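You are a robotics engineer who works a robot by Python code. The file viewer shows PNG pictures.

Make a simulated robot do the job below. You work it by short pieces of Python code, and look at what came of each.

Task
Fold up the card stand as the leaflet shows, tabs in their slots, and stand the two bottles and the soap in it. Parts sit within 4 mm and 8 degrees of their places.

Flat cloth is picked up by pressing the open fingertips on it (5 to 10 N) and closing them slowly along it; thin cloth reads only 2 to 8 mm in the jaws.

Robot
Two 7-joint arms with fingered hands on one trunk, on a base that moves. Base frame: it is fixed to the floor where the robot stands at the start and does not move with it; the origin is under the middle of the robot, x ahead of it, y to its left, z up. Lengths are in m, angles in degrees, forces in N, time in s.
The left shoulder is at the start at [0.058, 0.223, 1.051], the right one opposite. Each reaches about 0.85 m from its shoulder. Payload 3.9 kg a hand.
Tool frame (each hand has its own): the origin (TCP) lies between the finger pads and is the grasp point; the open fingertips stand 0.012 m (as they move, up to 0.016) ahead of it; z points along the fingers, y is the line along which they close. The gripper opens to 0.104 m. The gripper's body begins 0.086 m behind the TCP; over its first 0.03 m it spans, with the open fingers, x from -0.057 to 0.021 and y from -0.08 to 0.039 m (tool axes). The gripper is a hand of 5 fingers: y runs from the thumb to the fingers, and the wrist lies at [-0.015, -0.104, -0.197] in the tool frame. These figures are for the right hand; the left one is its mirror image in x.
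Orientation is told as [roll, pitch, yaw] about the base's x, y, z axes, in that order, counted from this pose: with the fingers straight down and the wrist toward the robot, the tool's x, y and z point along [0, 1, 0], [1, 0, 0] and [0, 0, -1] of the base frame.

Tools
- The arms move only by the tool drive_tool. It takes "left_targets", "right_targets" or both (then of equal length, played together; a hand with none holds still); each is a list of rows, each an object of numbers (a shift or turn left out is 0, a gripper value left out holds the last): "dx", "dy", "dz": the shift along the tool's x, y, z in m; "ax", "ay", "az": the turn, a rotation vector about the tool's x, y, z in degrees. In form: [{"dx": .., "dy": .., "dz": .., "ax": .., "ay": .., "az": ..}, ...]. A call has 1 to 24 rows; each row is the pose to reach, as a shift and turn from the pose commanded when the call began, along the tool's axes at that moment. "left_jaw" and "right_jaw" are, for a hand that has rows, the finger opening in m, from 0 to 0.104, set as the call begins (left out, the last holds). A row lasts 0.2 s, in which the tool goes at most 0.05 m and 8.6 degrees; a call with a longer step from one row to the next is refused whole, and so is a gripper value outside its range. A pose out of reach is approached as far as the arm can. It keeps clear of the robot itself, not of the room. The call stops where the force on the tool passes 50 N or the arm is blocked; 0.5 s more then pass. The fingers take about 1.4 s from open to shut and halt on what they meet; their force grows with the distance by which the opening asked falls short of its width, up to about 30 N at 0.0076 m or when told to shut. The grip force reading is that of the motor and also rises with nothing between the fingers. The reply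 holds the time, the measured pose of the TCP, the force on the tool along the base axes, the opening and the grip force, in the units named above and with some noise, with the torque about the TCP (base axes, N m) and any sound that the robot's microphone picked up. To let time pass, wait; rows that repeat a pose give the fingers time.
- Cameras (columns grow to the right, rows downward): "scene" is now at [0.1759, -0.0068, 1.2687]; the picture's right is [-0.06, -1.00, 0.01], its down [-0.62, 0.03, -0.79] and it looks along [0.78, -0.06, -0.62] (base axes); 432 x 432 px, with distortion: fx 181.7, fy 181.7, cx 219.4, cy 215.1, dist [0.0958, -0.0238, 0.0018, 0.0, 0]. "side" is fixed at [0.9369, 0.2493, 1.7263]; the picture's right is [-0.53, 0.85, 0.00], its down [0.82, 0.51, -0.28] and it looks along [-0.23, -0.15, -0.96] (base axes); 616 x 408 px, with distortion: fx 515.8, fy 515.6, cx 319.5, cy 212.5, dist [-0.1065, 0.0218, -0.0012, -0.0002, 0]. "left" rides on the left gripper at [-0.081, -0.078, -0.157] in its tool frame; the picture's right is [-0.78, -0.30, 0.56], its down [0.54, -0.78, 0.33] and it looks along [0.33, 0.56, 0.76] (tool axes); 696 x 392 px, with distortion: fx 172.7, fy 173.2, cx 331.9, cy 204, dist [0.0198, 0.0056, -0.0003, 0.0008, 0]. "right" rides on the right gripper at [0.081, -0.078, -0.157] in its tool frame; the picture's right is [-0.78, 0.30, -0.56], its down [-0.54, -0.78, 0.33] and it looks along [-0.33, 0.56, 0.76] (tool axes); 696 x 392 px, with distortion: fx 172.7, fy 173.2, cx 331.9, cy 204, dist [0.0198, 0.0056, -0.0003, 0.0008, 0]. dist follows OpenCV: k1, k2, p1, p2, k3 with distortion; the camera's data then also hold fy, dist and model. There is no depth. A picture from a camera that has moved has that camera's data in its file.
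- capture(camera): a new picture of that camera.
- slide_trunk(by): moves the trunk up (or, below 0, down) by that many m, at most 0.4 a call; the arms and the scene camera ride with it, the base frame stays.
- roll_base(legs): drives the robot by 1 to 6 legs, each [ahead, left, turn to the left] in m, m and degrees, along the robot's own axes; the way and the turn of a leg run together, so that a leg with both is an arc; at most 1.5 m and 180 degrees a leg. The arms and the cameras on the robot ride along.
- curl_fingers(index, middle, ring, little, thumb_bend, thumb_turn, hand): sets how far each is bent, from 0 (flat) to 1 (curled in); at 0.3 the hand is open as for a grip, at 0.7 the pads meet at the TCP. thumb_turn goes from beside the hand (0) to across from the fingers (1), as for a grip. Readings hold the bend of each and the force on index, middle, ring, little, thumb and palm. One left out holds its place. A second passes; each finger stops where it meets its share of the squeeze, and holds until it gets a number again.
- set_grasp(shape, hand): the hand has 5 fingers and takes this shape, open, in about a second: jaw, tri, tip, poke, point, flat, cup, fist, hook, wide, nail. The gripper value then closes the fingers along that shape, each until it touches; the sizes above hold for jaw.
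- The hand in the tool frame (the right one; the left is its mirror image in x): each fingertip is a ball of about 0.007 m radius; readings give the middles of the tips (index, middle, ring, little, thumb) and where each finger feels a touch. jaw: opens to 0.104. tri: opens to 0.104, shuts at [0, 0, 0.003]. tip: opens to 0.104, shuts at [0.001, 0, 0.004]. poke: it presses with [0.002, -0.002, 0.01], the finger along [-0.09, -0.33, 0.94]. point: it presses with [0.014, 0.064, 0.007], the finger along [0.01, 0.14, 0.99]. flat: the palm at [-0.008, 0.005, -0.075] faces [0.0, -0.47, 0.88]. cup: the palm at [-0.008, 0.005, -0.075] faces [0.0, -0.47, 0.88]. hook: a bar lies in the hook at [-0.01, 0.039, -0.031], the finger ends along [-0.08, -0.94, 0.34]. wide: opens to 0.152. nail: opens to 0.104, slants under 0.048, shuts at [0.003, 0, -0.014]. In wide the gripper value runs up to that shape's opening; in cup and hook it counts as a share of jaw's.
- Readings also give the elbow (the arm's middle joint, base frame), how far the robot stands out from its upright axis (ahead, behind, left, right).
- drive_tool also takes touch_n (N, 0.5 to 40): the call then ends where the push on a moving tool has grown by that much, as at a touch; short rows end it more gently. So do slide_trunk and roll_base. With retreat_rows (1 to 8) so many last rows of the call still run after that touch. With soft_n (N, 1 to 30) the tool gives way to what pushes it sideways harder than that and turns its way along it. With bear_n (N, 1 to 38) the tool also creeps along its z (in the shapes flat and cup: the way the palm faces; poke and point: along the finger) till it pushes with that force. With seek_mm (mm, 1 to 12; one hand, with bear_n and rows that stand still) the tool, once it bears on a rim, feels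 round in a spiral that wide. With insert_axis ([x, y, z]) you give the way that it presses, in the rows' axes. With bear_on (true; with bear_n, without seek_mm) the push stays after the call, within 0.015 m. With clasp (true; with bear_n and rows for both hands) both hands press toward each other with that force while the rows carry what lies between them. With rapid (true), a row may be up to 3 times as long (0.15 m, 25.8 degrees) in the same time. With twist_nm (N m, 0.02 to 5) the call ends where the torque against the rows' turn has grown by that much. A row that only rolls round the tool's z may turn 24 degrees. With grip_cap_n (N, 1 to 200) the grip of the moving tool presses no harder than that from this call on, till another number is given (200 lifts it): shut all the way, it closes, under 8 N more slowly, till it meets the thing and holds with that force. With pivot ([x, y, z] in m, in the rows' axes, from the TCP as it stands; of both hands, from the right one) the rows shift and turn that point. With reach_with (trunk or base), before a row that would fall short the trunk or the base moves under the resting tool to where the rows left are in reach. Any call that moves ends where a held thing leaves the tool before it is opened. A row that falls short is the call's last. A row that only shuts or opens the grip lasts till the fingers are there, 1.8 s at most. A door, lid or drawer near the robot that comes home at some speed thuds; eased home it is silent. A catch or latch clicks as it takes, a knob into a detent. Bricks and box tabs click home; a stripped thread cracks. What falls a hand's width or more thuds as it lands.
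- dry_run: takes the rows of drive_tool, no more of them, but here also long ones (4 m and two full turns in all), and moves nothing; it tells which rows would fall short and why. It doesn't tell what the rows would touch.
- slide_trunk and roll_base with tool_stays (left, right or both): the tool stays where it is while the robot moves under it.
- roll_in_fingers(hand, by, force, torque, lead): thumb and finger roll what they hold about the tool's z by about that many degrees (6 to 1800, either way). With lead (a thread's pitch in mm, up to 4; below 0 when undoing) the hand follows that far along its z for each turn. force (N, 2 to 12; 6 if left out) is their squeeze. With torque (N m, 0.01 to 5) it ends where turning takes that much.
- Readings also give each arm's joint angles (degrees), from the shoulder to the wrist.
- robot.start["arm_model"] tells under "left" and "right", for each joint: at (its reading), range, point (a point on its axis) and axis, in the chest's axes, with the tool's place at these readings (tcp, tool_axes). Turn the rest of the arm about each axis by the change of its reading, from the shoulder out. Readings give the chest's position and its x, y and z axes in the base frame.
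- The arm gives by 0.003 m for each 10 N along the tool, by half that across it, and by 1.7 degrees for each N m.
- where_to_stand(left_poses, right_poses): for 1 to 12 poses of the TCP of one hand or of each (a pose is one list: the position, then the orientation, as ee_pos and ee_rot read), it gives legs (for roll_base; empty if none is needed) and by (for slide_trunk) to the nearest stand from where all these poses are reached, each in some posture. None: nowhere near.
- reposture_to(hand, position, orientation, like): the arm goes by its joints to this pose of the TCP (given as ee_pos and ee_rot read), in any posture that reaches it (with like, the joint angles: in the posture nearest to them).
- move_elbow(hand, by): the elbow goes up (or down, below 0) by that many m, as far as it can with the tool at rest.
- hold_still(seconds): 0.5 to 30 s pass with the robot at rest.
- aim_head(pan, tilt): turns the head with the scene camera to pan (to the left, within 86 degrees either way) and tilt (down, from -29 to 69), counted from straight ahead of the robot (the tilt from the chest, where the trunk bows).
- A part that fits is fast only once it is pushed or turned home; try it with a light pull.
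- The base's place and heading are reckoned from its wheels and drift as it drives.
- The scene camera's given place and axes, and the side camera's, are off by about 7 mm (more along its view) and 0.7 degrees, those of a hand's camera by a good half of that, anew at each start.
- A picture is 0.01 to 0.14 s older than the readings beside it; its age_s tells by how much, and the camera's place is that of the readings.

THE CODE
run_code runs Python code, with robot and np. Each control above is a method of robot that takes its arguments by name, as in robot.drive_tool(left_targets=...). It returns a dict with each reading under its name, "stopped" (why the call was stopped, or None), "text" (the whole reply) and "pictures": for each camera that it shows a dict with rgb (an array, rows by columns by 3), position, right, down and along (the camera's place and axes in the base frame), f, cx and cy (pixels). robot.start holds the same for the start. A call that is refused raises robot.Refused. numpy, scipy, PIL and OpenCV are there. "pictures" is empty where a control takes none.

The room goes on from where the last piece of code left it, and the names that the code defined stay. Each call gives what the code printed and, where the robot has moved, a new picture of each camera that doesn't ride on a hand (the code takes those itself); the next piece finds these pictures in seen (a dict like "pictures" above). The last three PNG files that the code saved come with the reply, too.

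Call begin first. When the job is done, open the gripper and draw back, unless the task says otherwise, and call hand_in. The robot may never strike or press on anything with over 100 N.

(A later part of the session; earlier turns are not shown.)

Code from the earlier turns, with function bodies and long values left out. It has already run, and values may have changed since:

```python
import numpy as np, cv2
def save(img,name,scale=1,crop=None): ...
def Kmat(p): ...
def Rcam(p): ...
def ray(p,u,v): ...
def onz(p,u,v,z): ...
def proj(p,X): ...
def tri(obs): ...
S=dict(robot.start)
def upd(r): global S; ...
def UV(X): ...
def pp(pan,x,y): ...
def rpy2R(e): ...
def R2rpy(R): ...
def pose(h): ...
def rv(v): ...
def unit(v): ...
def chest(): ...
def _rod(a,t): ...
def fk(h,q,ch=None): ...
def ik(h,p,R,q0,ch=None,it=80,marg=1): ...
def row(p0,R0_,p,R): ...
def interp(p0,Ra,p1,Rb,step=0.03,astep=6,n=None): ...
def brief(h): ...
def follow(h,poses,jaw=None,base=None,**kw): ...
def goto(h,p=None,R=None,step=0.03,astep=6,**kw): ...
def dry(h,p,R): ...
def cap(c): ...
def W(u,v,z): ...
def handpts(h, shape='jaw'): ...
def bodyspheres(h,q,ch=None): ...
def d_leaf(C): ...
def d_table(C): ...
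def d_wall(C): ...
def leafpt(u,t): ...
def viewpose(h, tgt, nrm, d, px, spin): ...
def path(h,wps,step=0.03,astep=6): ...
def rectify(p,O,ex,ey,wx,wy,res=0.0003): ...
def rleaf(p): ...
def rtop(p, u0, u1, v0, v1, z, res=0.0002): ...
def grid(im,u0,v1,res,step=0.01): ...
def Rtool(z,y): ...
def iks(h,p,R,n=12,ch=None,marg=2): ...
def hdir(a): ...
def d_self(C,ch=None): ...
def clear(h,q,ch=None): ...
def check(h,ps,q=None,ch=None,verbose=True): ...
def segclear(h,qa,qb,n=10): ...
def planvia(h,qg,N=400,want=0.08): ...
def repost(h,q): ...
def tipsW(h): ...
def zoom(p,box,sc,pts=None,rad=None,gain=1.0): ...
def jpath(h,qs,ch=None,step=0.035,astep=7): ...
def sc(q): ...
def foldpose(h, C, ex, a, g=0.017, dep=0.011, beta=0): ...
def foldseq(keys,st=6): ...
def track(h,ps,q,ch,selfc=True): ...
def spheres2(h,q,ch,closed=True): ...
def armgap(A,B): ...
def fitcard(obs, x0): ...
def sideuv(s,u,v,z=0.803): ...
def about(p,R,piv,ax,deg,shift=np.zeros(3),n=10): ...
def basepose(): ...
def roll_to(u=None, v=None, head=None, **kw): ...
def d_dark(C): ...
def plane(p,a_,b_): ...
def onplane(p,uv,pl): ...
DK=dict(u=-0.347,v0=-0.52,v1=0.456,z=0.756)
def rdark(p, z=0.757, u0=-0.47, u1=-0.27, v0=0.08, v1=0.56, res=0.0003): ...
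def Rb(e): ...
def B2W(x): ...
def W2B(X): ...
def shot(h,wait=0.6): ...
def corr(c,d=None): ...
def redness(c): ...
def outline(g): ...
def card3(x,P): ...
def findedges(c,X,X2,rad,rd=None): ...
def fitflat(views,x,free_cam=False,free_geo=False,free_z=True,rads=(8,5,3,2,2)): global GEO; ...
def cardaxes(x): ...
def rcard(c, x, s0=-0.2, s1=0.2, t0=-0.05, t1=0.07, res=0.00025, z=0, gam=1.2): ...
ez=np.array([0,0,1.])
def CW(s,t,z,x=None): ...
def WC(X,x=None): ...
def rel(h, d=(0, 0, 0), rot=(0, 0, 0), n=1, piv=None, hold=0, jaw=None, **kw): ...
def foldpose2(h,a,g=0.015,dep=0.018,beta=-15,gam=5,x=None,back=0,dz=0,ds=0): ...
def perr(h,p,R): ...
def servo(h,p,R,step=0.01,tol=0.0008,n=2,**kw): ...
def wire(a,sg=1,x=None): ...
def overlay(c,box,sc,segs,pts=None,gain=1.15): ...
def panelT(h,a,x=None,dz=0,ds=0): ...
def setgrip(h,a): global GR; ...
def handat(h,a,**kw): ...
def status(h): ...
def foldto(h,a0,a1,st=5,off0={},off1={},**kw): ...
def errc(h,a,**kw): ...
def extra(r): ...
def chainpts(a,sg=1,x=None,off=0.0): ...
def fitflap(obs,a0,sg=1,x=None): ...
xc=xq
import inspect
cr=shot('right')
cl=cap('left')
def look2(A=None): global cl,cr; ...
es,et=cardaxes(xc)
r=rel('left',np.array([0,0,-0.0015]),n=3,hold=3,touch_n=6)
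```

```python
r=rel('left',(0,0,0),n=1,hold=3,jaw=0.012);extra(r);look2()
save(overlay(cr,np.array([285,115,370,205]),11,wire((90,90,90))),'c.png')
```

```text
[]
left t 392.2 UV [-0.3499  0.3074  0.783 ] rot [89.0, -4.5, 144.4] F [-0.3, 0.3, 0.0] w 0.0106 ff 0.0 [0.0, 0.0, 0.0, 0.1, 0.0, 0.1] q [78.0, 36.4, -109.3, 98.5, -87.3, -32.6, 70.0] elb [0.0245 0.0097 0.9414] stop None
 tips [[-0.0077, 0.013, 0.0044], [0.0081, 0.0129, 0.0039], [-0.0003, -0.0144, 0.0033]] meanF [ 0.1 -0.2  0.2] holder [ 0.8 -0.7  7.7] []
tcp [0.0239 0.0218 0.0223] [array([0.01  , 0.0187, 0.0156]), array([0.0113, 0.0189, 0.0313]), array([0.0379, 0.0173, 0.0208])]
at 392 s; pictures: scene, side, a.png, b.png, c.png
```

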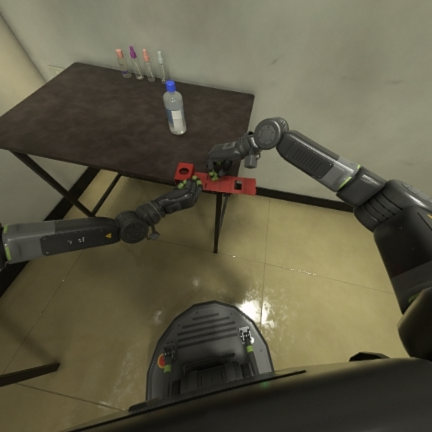

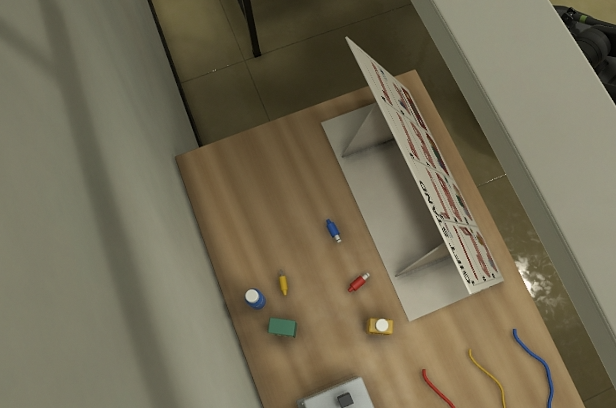

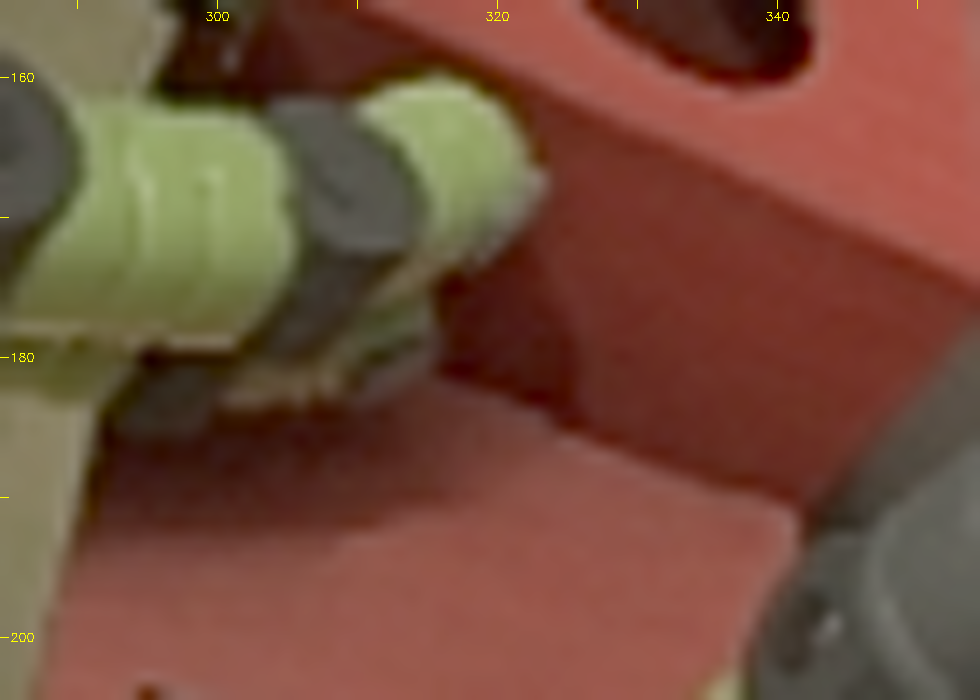

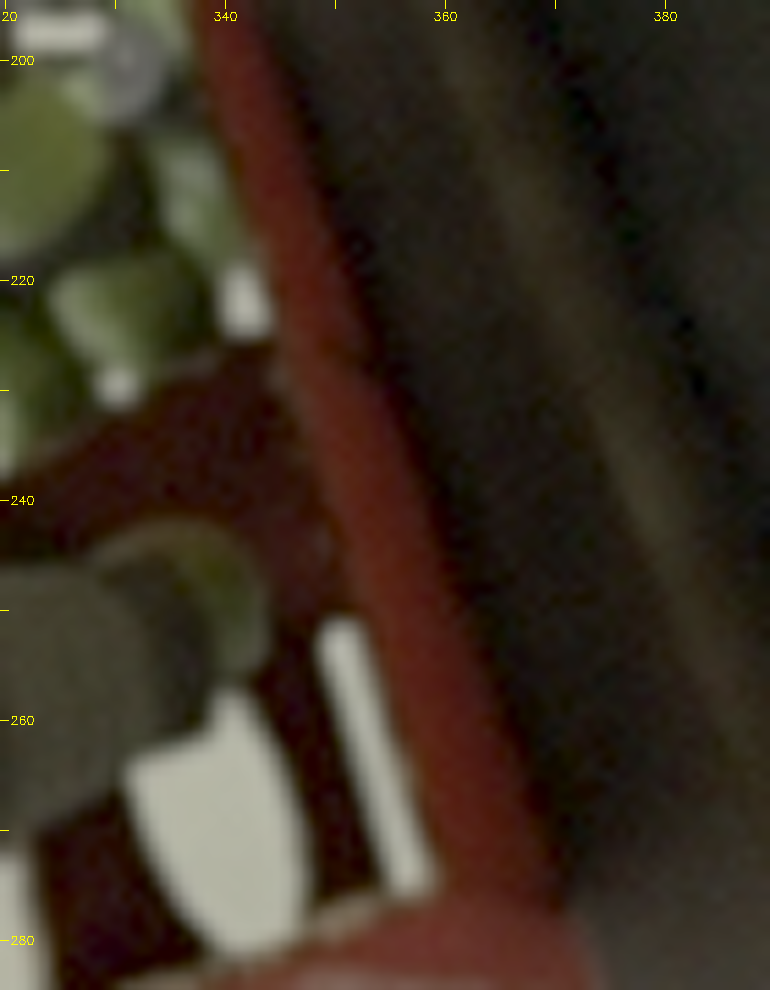

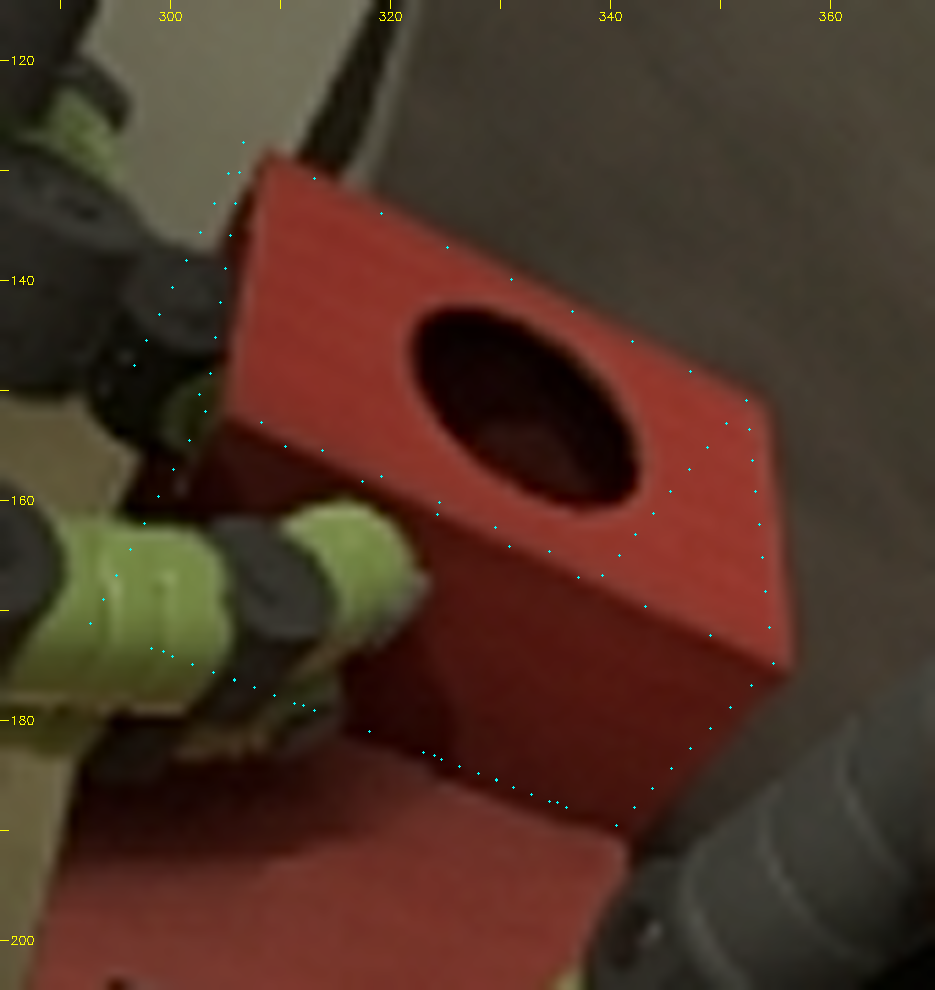

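```python
r=rel('left',et*0.035+np.array([0,0,-0.001]),n=9,touch_n=1.5);extra(r);look2()
save(overlay(cr,np.array([280,115,370,215]),10,wire((90,90,90))),'c.png')
```

```text
[]
left t 395.0 UV [-0.3171  0.3106  0.7797] rot [89.0, -4.5, 144.4] F [-0.6, -0.3, 0.0] w 0.0107 ff 0.0 [0.0, 0.1, 0.1, 0.0, 0.0, 0.1] q [75.6, 40.1, -109.3, 104.9, -85.3, -33.7, 63.7] elb [0.048  0.     0.9401] stop None
 tips [[-0.0077, 0.013, 0.0044], [0.0081, 0.0129, 0.0039], [-0.0003, -0.0144, 0.0033]] meanF [ 0.1  0.2 -0.3] holder [ 0.4 -0.1  8.3] []
tcp [0.0234 0.0549 0.019 ] [array([0.0096, 0.0518, 0.0123]), array([0.0109, 0.0519, 0.028 ]), array([0.0374, 0.0503, 0.0175])]
at 395 s; pictures: scene, side, a.png, b.png, c.png
```

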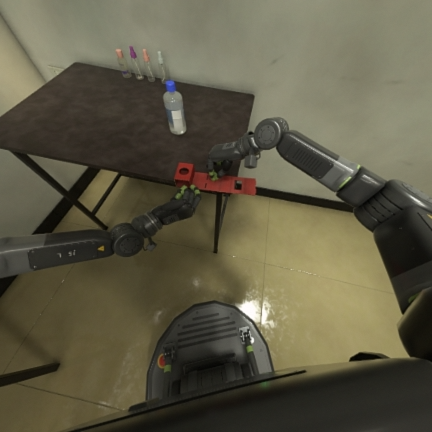

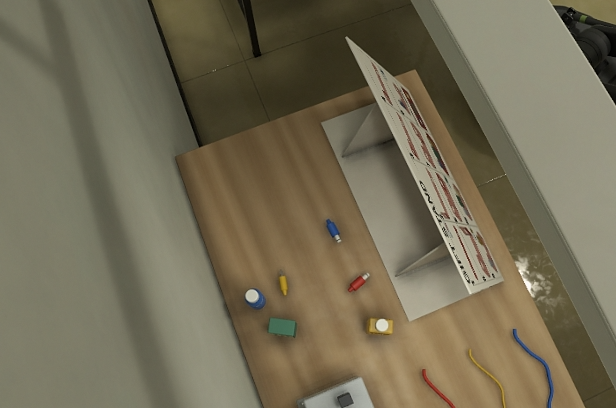

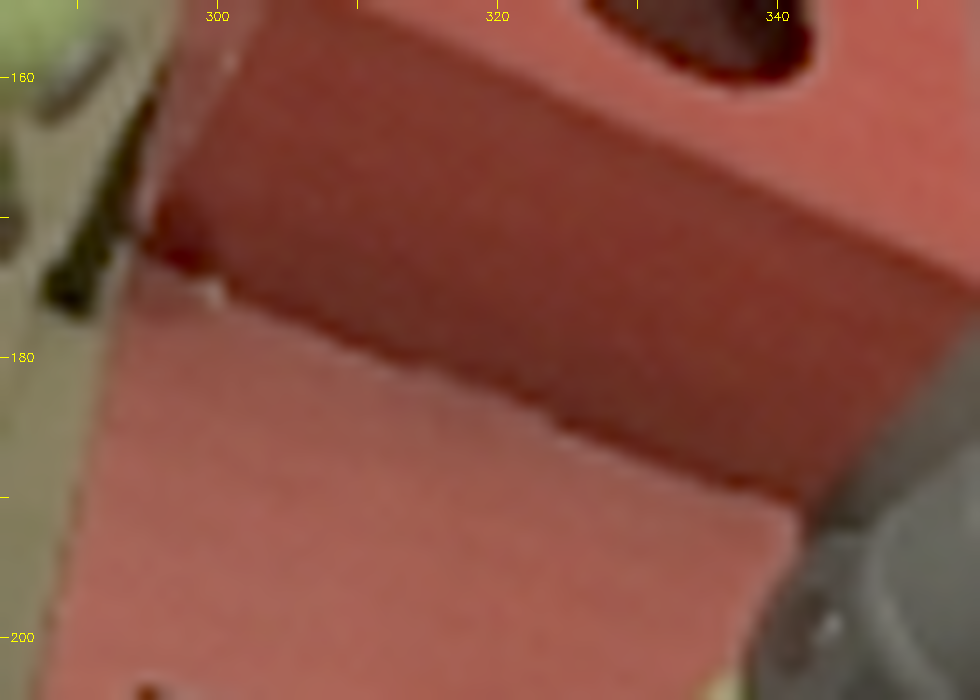

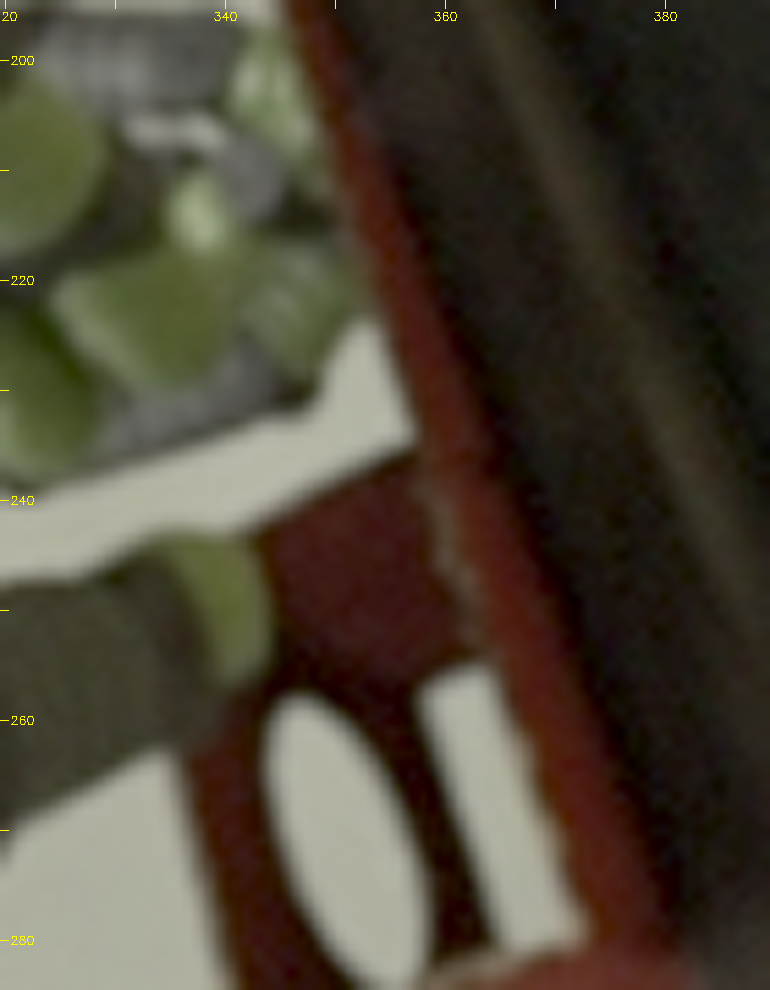

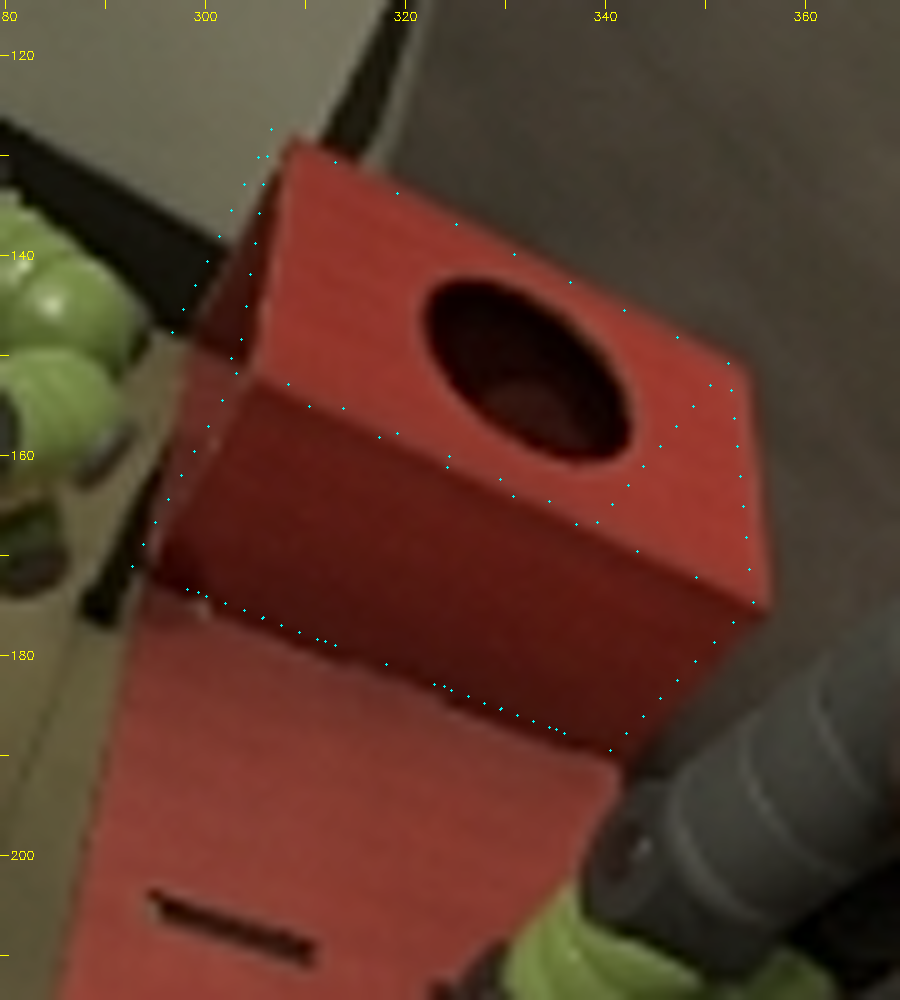

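```python
r=rel('left',et*0.06+es*0.02,n=4,touch_n=4);extra(r);brief('left');brief('right')
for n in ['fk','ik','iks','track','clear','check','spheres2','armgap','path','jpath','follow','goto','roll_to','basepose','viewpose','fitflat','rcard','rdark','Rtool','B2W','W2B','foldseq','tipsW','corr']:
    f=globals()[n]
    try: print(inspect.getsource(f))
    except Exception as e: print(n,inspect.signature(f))
for h in('left','right'):print(h,[(j['range']) for j in robot.start['arm_model'][h]['joints']] if 'joints' in robot.start['arm_model'][h] else robot.start['arm_model'][h])
```

```text
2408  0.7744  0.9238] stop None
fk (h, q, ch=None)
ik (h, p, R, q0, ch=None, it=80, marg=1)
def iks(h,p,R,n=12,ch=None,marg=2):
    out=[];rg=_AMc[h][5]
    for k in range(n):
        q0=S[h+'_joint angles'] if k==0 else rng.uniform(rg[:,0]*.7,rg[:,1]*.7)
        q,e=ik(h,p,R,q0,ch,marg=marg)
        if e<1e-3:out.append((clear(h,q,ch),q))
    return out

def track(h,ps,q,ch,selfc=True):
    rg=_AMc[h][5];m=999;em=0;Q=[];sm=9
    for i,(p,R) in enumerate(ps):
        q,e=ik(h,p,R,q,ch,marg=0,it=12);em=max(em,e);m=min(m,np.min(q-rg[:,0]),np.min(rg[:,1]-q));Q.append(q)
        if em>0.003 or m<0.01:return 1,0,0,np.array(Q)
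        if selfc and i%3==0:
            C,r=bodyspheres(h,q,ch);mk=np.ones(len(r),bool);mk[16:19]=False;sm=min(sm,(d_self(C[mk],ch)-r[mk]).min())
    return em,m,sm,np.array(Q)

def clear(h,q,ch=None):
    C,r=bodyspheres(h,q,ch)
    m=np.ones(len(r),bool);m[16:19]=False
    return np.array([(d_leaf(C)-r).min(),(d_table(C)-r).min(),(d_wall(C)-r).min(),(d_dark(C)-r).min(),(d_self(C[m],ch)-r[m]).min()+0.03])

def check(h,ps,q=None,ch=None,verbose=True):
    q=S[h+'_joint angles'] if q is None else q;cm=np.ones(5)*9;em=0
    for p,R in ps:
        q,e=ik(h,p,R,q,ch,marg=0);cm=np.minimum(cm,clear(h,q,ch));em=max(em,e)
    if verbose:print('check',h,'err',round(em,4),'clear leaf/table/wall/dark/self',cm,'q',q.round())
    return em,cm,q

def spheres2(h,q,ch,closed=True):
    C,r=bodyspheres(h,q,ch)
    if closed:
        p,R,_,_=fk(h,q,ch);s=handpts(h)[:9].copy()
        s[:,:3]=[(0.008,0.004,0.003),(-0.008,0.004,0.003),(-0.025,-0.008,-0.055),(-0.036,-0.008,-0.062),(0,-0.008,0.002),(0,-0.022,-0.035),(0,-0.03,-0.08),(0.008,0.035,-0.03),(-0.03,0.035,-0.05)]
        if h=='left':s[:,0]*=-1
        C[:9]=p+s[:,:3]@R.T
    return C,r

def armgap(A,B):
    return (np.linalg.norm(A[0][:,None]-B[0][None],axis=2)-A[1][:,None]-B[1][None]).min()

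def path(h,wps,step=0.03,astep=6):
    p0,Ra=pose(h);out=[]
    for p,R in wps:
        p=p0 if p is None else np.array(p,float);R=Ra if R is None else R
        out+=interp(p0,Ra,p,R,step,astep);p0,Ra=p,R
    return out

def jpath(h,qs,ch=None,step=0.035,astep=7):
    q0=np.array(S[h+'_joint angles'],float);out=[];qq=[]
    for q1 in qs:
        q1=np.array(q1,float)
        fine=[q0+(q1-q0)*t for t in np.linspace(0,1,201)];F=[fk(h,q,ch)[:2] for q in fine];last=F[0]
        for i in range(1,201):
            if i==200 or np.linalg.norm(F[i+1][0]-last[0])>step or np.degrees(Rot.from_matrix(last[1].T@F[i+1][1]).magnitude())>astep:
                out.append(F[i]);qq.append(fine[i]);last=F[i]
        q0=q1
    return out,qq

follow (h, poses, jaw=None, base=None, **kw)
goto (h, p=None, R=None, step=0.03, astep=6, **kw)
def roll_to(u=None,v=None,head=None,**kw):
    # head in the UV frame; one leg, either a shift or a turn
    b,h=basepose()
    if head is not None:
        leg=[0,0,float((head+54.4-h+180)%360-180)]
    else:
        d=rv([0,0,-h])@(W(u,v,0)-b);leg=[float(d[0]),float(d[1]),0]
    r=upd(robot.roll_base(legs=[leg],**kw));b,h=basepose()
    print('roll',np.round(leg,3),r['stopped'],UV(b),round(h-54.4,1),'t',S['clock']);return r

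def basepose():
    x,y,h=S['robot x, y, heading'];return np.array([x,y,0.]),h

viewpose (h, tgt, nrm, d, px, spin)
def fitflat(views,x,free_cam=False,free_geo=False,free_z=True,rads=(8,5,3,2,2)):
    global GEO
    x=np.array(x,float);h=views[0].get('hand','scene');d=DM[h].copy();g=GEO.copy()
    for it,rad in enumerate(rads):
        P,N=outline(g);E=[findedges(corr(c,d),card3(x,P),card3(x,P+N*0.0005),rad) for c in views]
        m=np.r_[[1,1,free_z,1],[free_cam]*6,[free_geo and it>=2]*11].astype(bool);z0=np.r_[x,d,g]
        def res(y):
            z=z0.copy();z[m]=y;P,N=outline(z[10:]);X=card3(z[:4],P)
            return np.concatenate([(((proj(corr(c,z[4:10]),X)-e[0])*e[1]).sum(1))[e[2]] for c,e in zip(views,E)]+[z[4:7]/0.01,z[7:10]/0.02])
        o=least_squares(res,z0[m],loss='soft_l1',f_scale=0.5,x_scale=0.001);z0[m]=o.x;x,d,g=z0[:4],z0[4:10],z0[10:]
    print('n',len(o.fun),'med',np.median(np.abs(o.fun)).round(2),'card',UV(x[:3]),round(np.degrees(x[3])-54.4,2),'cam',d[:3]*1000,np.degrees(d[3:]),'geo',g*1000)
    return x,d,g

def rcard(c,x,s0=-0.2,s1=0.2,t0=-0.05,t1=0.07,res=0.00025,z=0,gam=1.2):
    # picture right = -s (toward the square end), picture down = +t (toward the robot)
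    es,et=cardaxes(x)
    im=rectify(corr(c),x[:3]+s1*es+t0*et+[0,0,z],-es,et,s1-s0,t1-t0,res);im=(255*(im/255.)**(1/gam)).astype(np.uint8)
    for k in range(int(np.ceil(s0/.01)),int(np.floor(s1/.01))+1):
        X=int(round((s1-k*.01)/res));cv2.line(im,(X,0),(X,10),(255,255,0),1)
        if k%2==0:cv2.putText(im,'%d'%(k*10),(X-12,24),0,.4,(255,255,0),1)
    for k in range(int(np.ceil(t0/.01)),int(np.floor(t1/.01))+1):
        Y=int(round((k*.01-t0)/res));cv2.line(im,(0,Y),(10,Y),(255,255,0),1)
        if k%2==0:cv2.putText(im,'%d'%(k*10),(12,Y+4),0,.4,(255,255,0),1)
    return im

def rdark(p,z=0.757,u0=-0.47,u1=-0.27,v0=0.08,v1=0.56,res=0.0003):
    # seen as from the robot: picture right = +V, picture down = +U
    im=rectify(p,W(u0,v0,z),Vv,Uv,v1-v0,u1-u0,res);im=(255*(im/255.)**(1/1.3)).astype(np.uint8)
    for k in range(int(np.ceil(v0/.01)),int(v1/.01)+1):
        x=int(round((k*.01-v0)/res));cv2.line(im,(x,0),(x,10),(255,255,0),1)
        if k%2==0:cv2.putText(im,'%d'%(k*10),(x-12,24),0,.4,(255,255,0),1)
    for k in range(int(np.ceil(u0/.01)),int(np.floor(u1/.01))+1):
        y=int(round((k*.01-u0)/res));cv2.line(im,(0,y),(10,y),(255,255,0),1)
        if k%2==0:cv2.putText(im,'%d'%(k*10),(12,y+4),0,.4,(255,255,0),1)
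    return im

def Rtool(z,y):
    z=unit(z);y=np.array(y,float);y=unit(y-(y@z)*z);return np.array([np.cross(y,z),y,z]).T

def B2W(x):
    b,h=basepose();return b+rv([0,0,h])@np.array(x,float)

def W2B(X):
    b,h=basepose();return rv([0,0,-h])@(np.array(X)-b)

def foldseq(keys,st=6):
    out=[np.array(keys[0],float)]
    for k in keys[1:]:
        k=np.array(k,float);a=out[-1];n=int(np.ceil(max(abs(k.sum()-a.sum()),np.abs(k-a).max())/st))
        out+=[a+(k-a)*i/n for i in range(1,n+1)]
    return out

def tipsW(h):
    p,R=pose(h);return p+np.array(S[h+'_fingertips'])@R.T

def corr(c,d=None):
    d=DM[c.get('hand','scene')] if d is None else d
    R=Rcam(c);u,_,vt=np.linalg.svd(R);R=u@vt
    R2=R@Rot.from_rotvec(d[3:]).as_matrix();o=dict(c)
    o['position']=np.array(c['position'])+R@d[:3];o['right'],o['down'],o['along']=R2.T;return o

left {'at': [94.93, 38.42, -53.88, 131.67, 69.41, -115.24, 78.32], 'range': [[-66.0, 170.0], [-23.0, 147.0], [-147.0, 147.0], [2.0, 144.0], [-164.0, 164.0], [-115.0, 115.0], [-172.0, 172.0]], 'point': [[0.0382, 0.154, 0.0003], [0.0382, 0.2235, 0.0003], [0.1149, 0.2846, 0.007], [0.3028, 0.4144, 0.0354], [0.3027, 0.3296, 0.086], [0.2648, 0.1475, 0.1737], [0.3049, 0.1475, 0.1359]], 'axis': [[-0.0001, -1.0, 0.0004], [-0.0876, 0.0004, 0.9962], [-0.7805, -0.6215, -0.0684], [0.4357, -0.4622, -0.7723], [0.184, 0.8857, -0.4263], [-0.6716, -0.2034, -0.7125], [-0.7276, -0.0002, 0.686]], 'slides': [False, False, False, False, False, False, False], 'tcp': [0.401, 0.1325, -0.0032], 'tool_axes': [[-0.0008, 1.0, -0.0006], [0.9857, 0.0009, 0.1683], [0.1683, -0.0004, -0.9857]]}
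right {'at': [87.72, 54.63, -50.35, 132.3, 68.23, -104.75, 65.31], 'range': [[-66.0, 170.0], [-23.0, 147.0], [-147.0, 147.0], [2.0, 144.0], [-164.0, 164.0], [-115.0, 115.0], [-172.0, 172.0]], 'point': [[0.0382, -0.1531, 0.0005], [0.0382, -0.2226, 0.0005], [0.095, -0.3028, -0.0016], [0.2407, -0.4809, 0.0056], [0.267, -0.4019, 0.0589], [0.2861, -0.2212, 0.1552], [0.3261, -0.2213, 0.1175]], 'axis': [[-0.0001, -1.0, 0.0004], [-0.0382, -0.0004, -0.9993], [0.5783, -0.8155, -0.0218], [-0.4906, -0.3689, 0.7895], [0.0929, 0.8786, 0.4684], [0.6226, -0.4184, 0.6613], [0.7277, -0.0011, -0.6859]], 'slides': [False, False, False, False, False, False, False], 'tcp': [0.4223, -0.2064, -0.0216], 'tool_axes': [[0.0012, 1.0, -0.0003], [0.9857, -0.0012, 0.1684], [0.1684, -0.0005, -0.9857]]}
at 398 s; pictures: scene, side
```

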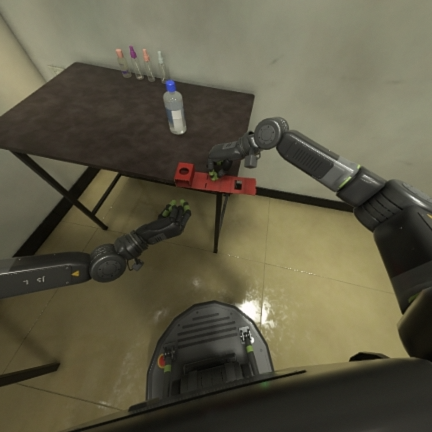

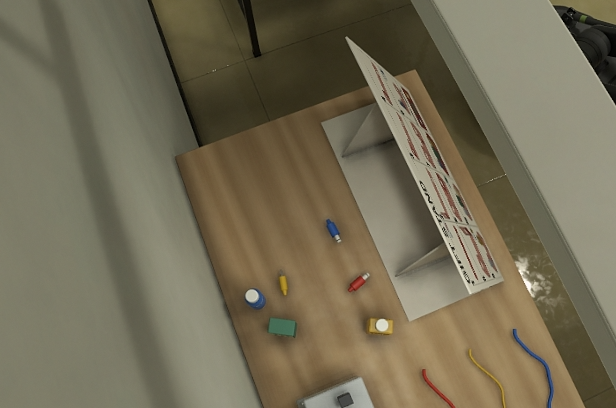

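```python
brief('left');brief('right')
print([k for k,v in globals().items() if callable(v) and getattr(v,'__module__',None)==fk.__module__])
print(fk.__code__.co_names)
print({k:v for k,v in S.items() if 'chest' in k or 'trunk' in k or 'stands' in k})
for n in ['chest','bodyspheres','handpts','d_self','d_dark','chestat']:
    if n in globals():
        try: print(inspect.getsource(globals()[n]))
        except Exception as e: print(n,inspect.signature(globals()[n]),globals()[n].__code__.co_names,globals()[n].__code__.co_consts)
```

```text
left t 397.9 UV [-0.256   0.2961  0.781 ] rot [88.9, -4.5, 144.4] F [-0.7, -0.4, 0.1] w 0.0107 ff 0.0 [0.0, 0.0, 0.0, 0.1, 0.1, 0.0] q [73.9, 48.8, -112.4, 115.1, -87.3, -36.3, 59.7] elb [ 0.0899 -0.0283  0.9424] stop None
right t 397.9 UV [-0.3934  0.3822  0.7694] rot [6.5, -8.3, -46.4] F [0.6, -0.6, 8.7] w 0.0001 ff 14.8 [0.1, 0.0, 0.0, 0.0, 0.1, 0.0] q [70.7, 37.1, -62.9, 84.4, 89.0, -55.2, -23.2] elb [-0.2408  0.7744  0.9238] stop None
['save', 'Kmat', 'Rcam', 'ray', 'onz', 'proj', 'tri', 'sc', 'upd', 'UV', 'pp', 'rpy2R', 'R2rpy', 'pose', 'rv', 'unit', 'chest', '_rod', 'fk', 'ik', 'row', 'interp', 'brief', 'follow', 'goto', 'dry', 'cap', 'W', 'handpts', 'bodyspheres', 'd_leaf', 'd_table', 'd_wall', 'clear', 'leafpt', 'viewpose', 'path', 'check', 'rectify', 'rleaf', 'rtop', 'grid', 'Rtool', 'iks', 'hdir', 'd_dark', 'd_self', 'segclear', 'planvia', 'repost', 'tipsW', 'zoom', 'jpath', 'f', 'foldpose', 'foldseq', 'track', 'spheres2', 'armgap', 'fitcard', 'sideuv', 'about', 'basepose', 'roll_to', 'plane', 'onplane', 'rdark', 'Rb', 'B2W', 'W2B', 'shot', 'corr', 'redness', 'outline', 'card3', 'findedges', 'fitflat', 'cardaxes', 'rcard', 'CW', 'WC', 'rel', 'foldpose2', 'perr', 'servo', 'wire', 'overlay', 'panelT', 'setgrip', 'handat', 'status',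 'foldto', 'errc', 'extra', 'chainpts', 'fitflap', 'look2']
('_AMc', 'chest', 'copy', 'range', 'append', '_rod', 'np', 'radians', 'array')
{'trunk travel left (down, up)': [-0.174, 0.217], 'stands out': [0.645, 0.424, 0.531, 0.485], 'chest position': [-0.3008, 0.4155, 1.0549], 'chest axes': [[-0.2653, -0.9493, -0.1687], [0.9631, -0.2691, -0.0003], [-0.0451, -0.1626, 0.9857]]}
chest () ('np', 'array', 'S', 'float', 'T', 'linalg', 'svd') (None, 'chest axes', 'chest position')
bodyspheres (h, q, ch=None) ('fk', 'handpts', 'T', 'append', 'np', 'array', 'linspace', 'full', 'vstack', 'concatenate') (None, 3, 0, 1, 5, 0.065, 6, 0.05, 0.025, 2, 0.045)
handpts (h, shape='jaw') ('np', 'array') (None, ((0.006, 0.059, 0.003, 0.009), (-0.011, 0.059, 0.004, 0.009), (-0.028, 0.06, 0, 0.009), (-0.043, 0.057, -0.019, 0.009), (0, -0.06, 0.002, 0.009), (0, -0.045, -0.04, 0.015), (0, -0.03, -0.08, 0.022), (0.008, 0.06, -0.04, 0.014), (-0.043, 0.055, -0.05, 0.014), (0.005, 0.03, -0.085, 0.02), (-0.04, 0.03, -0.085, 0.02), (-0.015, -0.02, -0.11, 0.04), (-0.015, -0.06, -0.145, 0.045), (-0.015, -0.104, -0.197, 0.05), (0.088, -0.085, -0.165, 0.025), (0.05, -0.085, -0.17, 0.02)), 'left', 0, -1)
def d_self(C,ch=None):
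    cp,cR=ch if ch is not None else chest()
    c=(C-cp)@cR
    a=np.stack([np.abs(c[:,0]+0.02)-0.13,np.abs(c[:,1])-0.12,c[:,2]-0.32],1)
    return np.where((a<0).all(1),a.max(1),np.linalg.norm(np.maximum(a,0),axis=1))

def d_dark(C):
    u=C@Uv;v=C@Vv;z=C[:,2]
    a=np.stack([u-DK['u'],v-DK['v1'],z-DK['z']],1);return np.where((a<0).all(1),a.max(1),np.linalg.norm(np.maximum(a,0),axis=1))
at 398 s; pictures: none, as the robot has not moved
```

```python
def vchest(u,v,head,dz=0):
    b,h=basepose();cp,cR=chest();Q=rv([0,0,head+54.4-h]);return W(u,v,0)+Q@(cp-b)+[0,0,dz],Q@cR
KEY=[(0,0,0),(45,18,12),(86,42,28),(90,78,60),(90,80,96),(90,90,90)]
sqk=foldseq(KEY,8)
print(DK)
import time;t0=time.time()
for (s_,t_,hd) in [(0.115,0.567,-15),(0.115,0.59,-20),(0.16,0.55,-20),(0.08,0.58,-15),(0.16,0.56,-28)]:
    u,v,_=UV(CW(s_,t_,0));head=np.degrees(xc[3])-54.4-90+hd;ch=vchest(u,v,head)
    for beta in(-15,-6,2):
        ps=[foldpose2('right',a,beta=beta) for a in sqk];best=None
        for q0 in ([27,3,-3,104,24,-77,157],[10,20,-30,100,40,-80,140],[40,10,20,100,0,-70,160]):
            q,e=ik('right',*ps[0],np.array(q0,float),ch,marg=1)
            if e>1e-3:continue
            em,m,sm,Q=track('right',ps,q,ch)
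            if best is None or m>best[1]:best=(em,m,sm,Q)
        if best is None:print((s_,t_,hd),beta,'no ik');continue
        print((s_,t_,hd),beta,np.round(best[:3],3),len(best[3]),len(ps),best[3][0].round(),best[3][-1].round())
print(time.time()-t0)
```

```text
{'u': -0.347, 'v0': -0.52, 'v1': 0.456, 'z': 0.756}
(0.115, 0.567, -15) -15 [ 0.    17.189  0.026] 38 38 [ 25.  -6.   4. 107.  18. -81. 150.] [  63.   35.  -95.   90. -112.  -36.   70.]
(0.115, 0.567, -15) -6 [ 0.    12.549  0.005] 38 38 [ 23. -10.   2. 109.   8. -77. 157.] [  52.   36.  -75.   96. -124.  -16.   81.]
(0.115, 0.567, -15) 2 [ 0.     8.425 -0.013] 38 38 [ 22. -15.   0. 109.  -2. -75. 163.] [  48.   36.  -67.  100. -139.   -3.   99.]
(0.115, 0.59, -20) -15 [ 0.    14.798  0.053] 38 38 [ 32.  -1.  -8.  97.  22. -75. 157.] [  79.   22. -117.   80.  -99.  -48.   74.]
(0.115, 0.59, -20) -6 [ 0.    10.13   0.009] 38 38 [ 29. -13.  -2.  99.   7. -74. 157.] [  62.   28.  -87.   86. -123.  -20.   87.]
(0.115, 0.59, -20) 2 [ 0.     6.261 -0.006] 38 38 [ 27. -17.  -3.  99.  -3. -72. 164.] [  59.   29.  -78.   90. -137.   -8.  103.]
(0.16, 0.55, -20) -15 [ 0.    19.419  0.039] 38 38 [ 28.  -4.   4. 103.  24. -81. 146.] [  64.   36.  -96.   88. -123.  -37.   82.]
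(0.16, 0.55, -20) -6 [ 0.    14.839  0.018] 38 38 [ 25.  -8.   3. 106.  13. -78. 153.] [  57.   38.  -81.   94. -136.  -20.   96.]
(0.16, 0.55, -20) 2 [ 0.   10.74 -0.  ] 38 38 [ 24. -12.   1. 107.   3. -76. 160.] [  56.   39.  -76.   98. -149.  -10.  115.]
(0.08, 0.58, -15) -15 [ 0.    13.669  0.013] 38 38 [ 25.  -9.   0. 105.  14. -79. 152.] [  66.   29.  -99.   88. -105.  -37.   65.]
(0.08, 0.58, -15) -6 [ 0.     9.209 -0.008] 38 38 [ 23. -14.  -2. 107.   3. -76. 159.] [  52.   31.  -76.   93. -115.  -15.   70.]
(0.08, 0.58, -15) 2 [ 0.     5.277 -0.024] 38 38 [ 22. -18.  -3. 107.  -7. -73. 166.] [  46.   29.  -64.   97. -132.    1.   88.]
(0.16, 0.56, -28) -15 [ 0.    19.657  0.058] 38 38 [ 34.  -1. -10.  93.  27. -75. 152.] [  79.   20. -118.   78. -109.  -48.   83.]
(0.16, 0.56, -28) -6 [ 0.    11.71   0.039] 38 38 [ 32.  -5. -11.  96.  16. -73. 160.] [  73.   26. -102.   84. -120.  -30.   92.]
(0.16, 0.56, -28) 2 [ 0.     7.086 -0.002] 38 38 [ 29. -16.  -5.  97.   2. -73. 160.] [  66.   28.  -88.   88. -147.  -14.  118.]
5.856705665588379
at 398 s; pictures: none, as the robot has not moved
```

```python
r=rel('right',(0,0,0.012),n=3,touch_n=12);extra(r)
r=rel('right',(0,0,0.10),n=4);extra(r);brief('right')
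r=rel('left',np.array([0,0,0.12])+es*0.08,n=6,touch_n=8);extra(r);brief('left')
cr=shot('right');save(overlay(cr,np.array([240,100,440,300]),4,wire((90,90,90))+wire((0,0,0),-1)),'a.png')
STN=(0.165,0.56,-25)
u,v,_=UV(CW(STN[0],STN[1],0));head=np.degrees(xc[3])-54.4-90+STN[2];ch=vchest(u,v,head);print(u,v,head)
def holdL(th=40,s=0.054,t=-0.023,z=0.037+0.0105):
    e_s,e_t=cardaxes(xc);yd=rv([0,0,th])@(-e_s);return CW(s,t,z),Rtool(-ez+yd*0.14,yd)@rv([0,-7,0])
ps=[foldpose2('right',a,beta=-8) for a in sqk]
q,e=ik('right',*ps[0],np.array([27,3,-3,104,24,-77,157.]),ch,marg=1);em,m,sm,Q=track('right',ps,q,ch);print(em,m,sm,Q[0].round(),Q[-1].round())
for th in(15,40,60):
    ql,e=ik('left',*holdL(th),np.array([70.7,37.1,-62.9,84.4,89.0,-55.2,-23.2]),ch)
    A_=spheres2('left',ql,ch);print(th,ql.round(),round(e,4),clear('left',ql,ch).round(3),np.round([armgap(A_,spheres2('right',q_,ch)) for q_ in Q[::3]],3))
```

```text
[]
[]
right t 400.9 UV [-0.3929  0.3833  0.8761] rot [6.8, -8.0, -46.3] F [-0.2, 0.0, 0.7] w 0.0001 ff 15.0 [0.1, 0.1, 0.1, 0.0, 0.1, 0.0] q [81.1, 38.0, -60.2, 87.8, 92.2, -65.0, -15.3] elb [-0.2531  0.773   0.9741] stop None
[]
left t 407.2 UV [-0.2488  0.2169  0.8998] rot [89.0, -4.5, 144.4] F [0.3, -0.1, -0.1] w 0.0107 ff 0.1 [0.1, 0.0, 0.0, 0.0, 0.0, 0.0] q [90.5, 67.5, -109.0, 125.3, -96.7, -22.3, 81.8] elb [ 0.1717 -0.0592  1.021 ] stop None
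0.19832172347895738 0.21260146954221565 159.8902163594094
0.00013653747839274097 13.360318808863354 0.048438783190245235 [ 31.  -2.  -8.  98.  19. -75. 159.] [  71.   30. -101.   86. -120.  -32.   89.]
15 [ 72.  46. -61.  91.  87. -56. -13.] 0.0001 [0.385 0.345 0.563 0.033 0.254] [0.188 0.174 0.152 0.127 0.103 0.083 0.062 0.043 0.036 0.04  0.048 0.054 0.058]
40 [ 72.  48. -64. 104.  58. -55.  31.] 0.0 [0.385 0.345 0.551 0.033 0.258] [0.195 0.166 0.124 0.103 0.071 0.043 0.073 0.055 0.048 0.046 0.048 0.055 0.059]
60 [ 69.  44. -63. 109.  39. -69.  58.] 0.0 [0.385 0.345 0.569 0.034 0.25 ] [0.175 0.127 0.09  0.073 0.033 0.029 0.075 0.066 0.056 0.047 0.049 0.056 0.06 ]
at 408 s; pictures: scene, side, a.png
```

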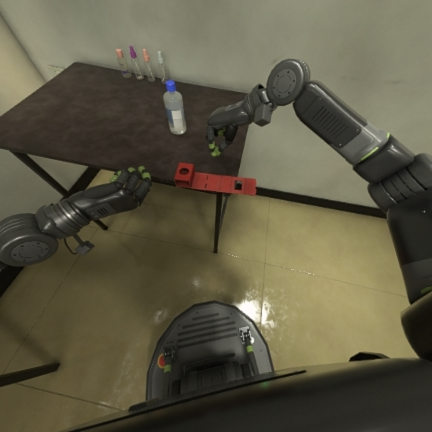

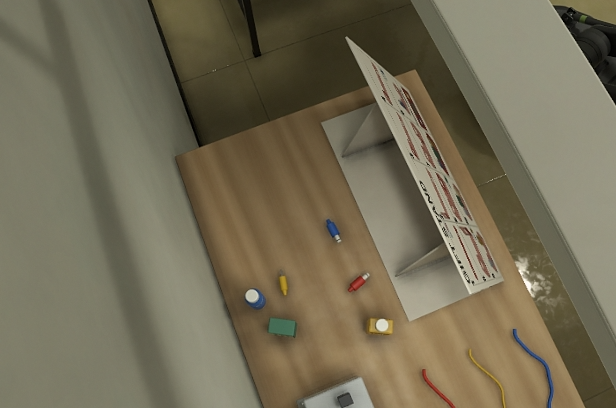

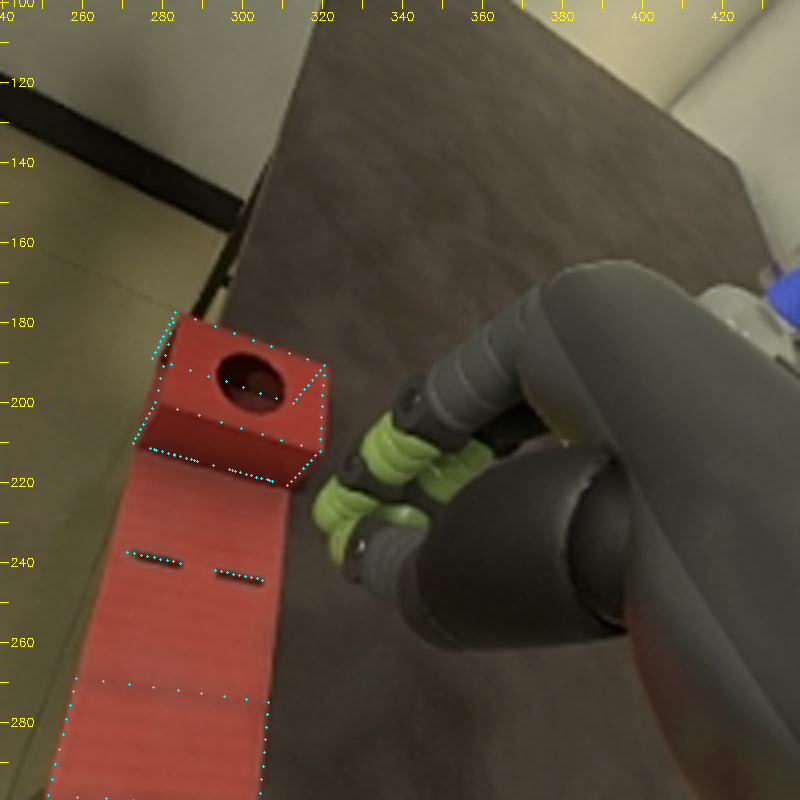

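```python
upd(robot.aim_head(pan=86,tilt=45));c=cap('scene')
u,v=0.198,0.213;pts=[W(u,v,0)+rv([0,0,159.9+54.4])@np.array([a,b,0]) for a,b in[(-.43,-.26),(-.43,.26),(.3,.26),(.3,-.26),(-.43,0),(0,.26)]]
save(zoom(c,(0,0,432,432),2,np.array(pts)),'a.png')
upd(robot.aim_head(pan=-60,tilt=40));c=cap('scene');save(zoom(c,(0,0,432,432),2),'b.png')
upd(robot.aim_head(pan=10,tilt=50));
```

```text
at 414 s; pictures: scene, side, a.png, b.png
```

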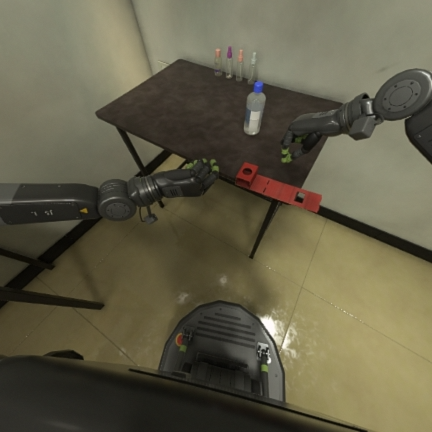

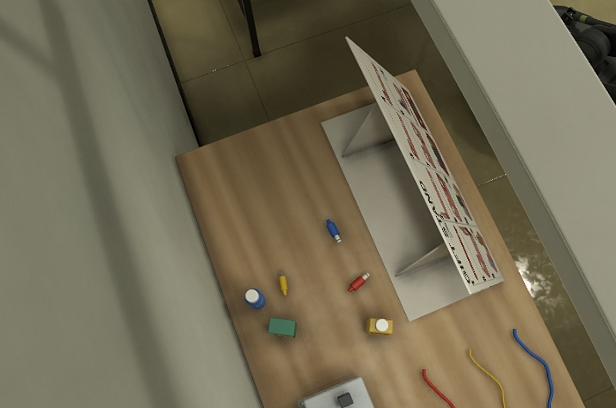

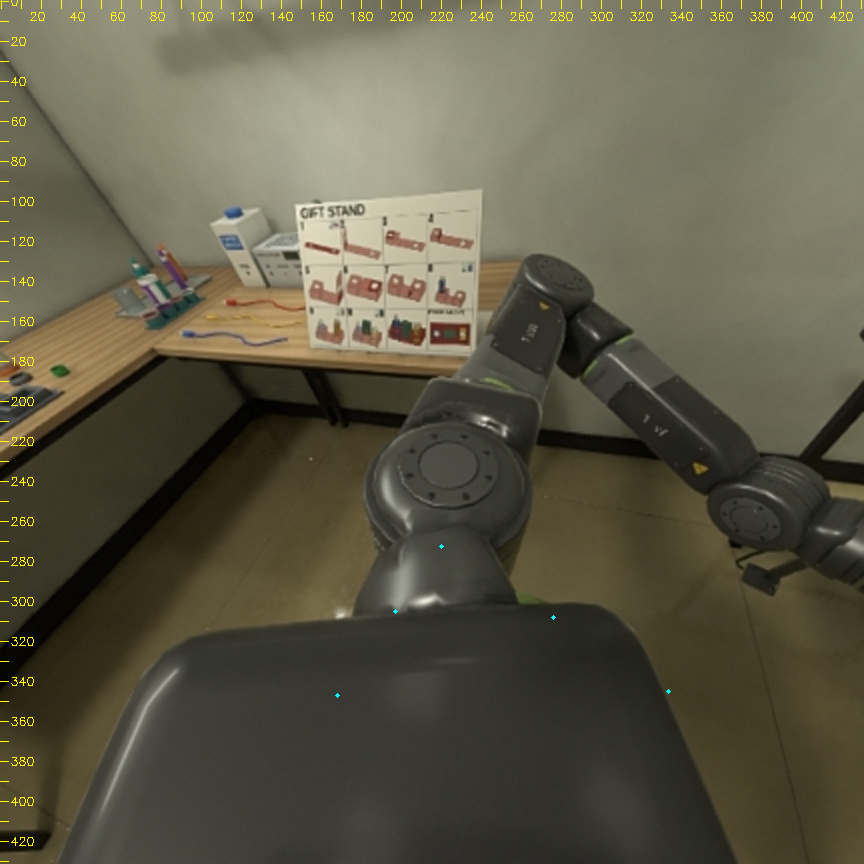

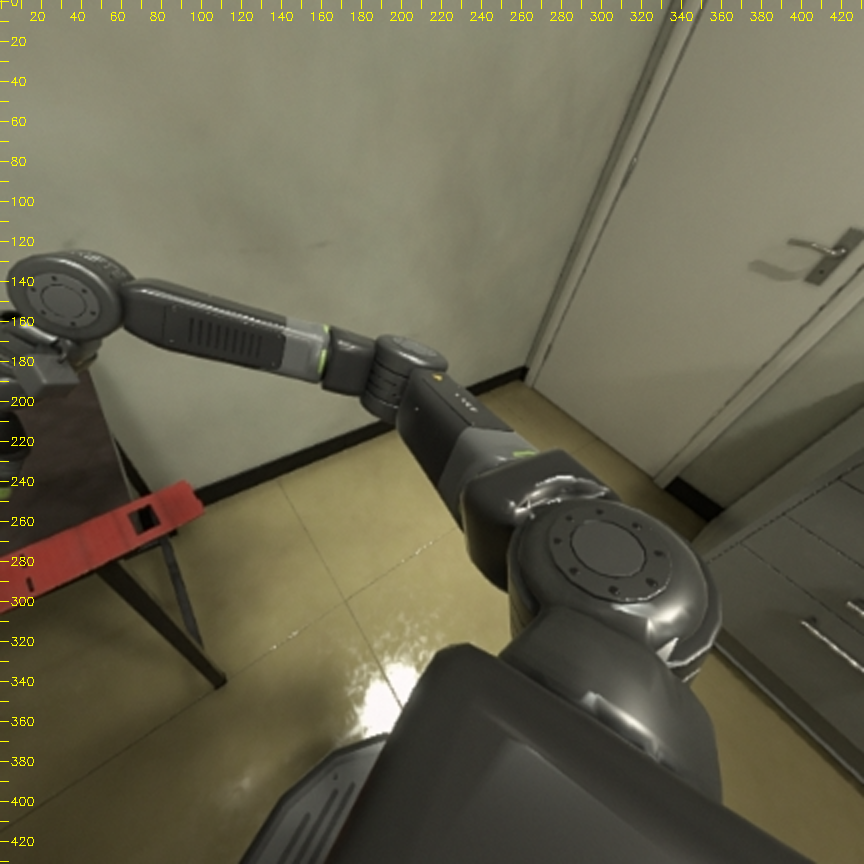

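```python
print([UV(onz(c,uv,0)).round(2) for uv in[(360,318),(430,382),(262,188)]])
roll_to(head=180,touch_n=25)
roll_to(0.19,0.36,touch_n=25)
roll_to(head=160,touch_n=25)
roll_to(0.198,0.213,touch_n=25)
brief('left');brief('right')
upd(robot.aim_head(pan=10,tilt=50));cr=shot('right');save(zoom(corr(cr),(0,0,696,392),1.5),'a.png') if False else save(cr['rgb'],'a.png',2)
```

```text
Traceback (most recent call last):
  File "code110", line 1, in <module>
    print([UV(onz(c,uv,0)).round(2) for uv in[(360,318),(430,382),(262,188)]])
              ~~~^^^^^^^^
TypeError: onz() missing 1 required positional argument: 'z'
at 414 s; pictures: none, as the robot has not moved
```

```python
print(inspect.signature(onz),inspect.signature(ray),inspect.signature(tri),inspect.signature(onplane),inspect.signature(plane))
print([UV(onz(c,*uv,0)).round(2) for uv in[(360,318),(430,382),(262,188)]])
```

```text
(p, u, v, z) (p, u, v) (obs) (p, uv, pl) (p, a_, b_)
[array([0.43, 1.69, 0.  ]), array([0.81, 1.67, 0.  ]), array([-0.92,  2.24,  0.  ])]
at 414 s; pictures: none, as the robot has not moved
```

```python
roll_to(head=160,touch_n=25)
roll_to(0.198,0.213,touch_n=25)
brief('left');brief('right')
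upd(robot.aim_head(pan=10,tilt=50));cr=shot('right');save(cr['rgb'],'a.png',2)
```

```text
roll [  0.    0.  -39.7] None [0.1805 0.4934 0.    ] -200.1 t 420.4
roll [-0.113  0.257  0.   ] None [0.1967 0.2177 0.    ] -199.7 t 426.6
left t 426.6 UV [-0.3097  0.2791  0.8984] rot [89.0, -4.4, 104.6] F [0.4, -0.4, -0.5] w 0.0107 ff 0.0 [0.0, 0.0, 0.0, 0.0, 0.0, 0.1] q [90.5, 67.5, -109.1, 125.2, -96.8, -22.3, 82.0] elb [-0.164  -0.2039  1.0205] stop None
right t 426.6 UV [-0.3139  0.4978  0.8773] rot [6.8, -7.9, -86.1] F [-1.2, 0.3, 0.5] w 0.0001 ff 14.6 [0.0, 0.0, 0.1, 0.0, 0.0, 0.0] q [81.0, 37.9, -60.2, 87.6, 92.2, -65.0, -15.5] elb [0.0387 0.7115 0.9733] stop None
at 428 s; pictures: scene, side, a.png
```

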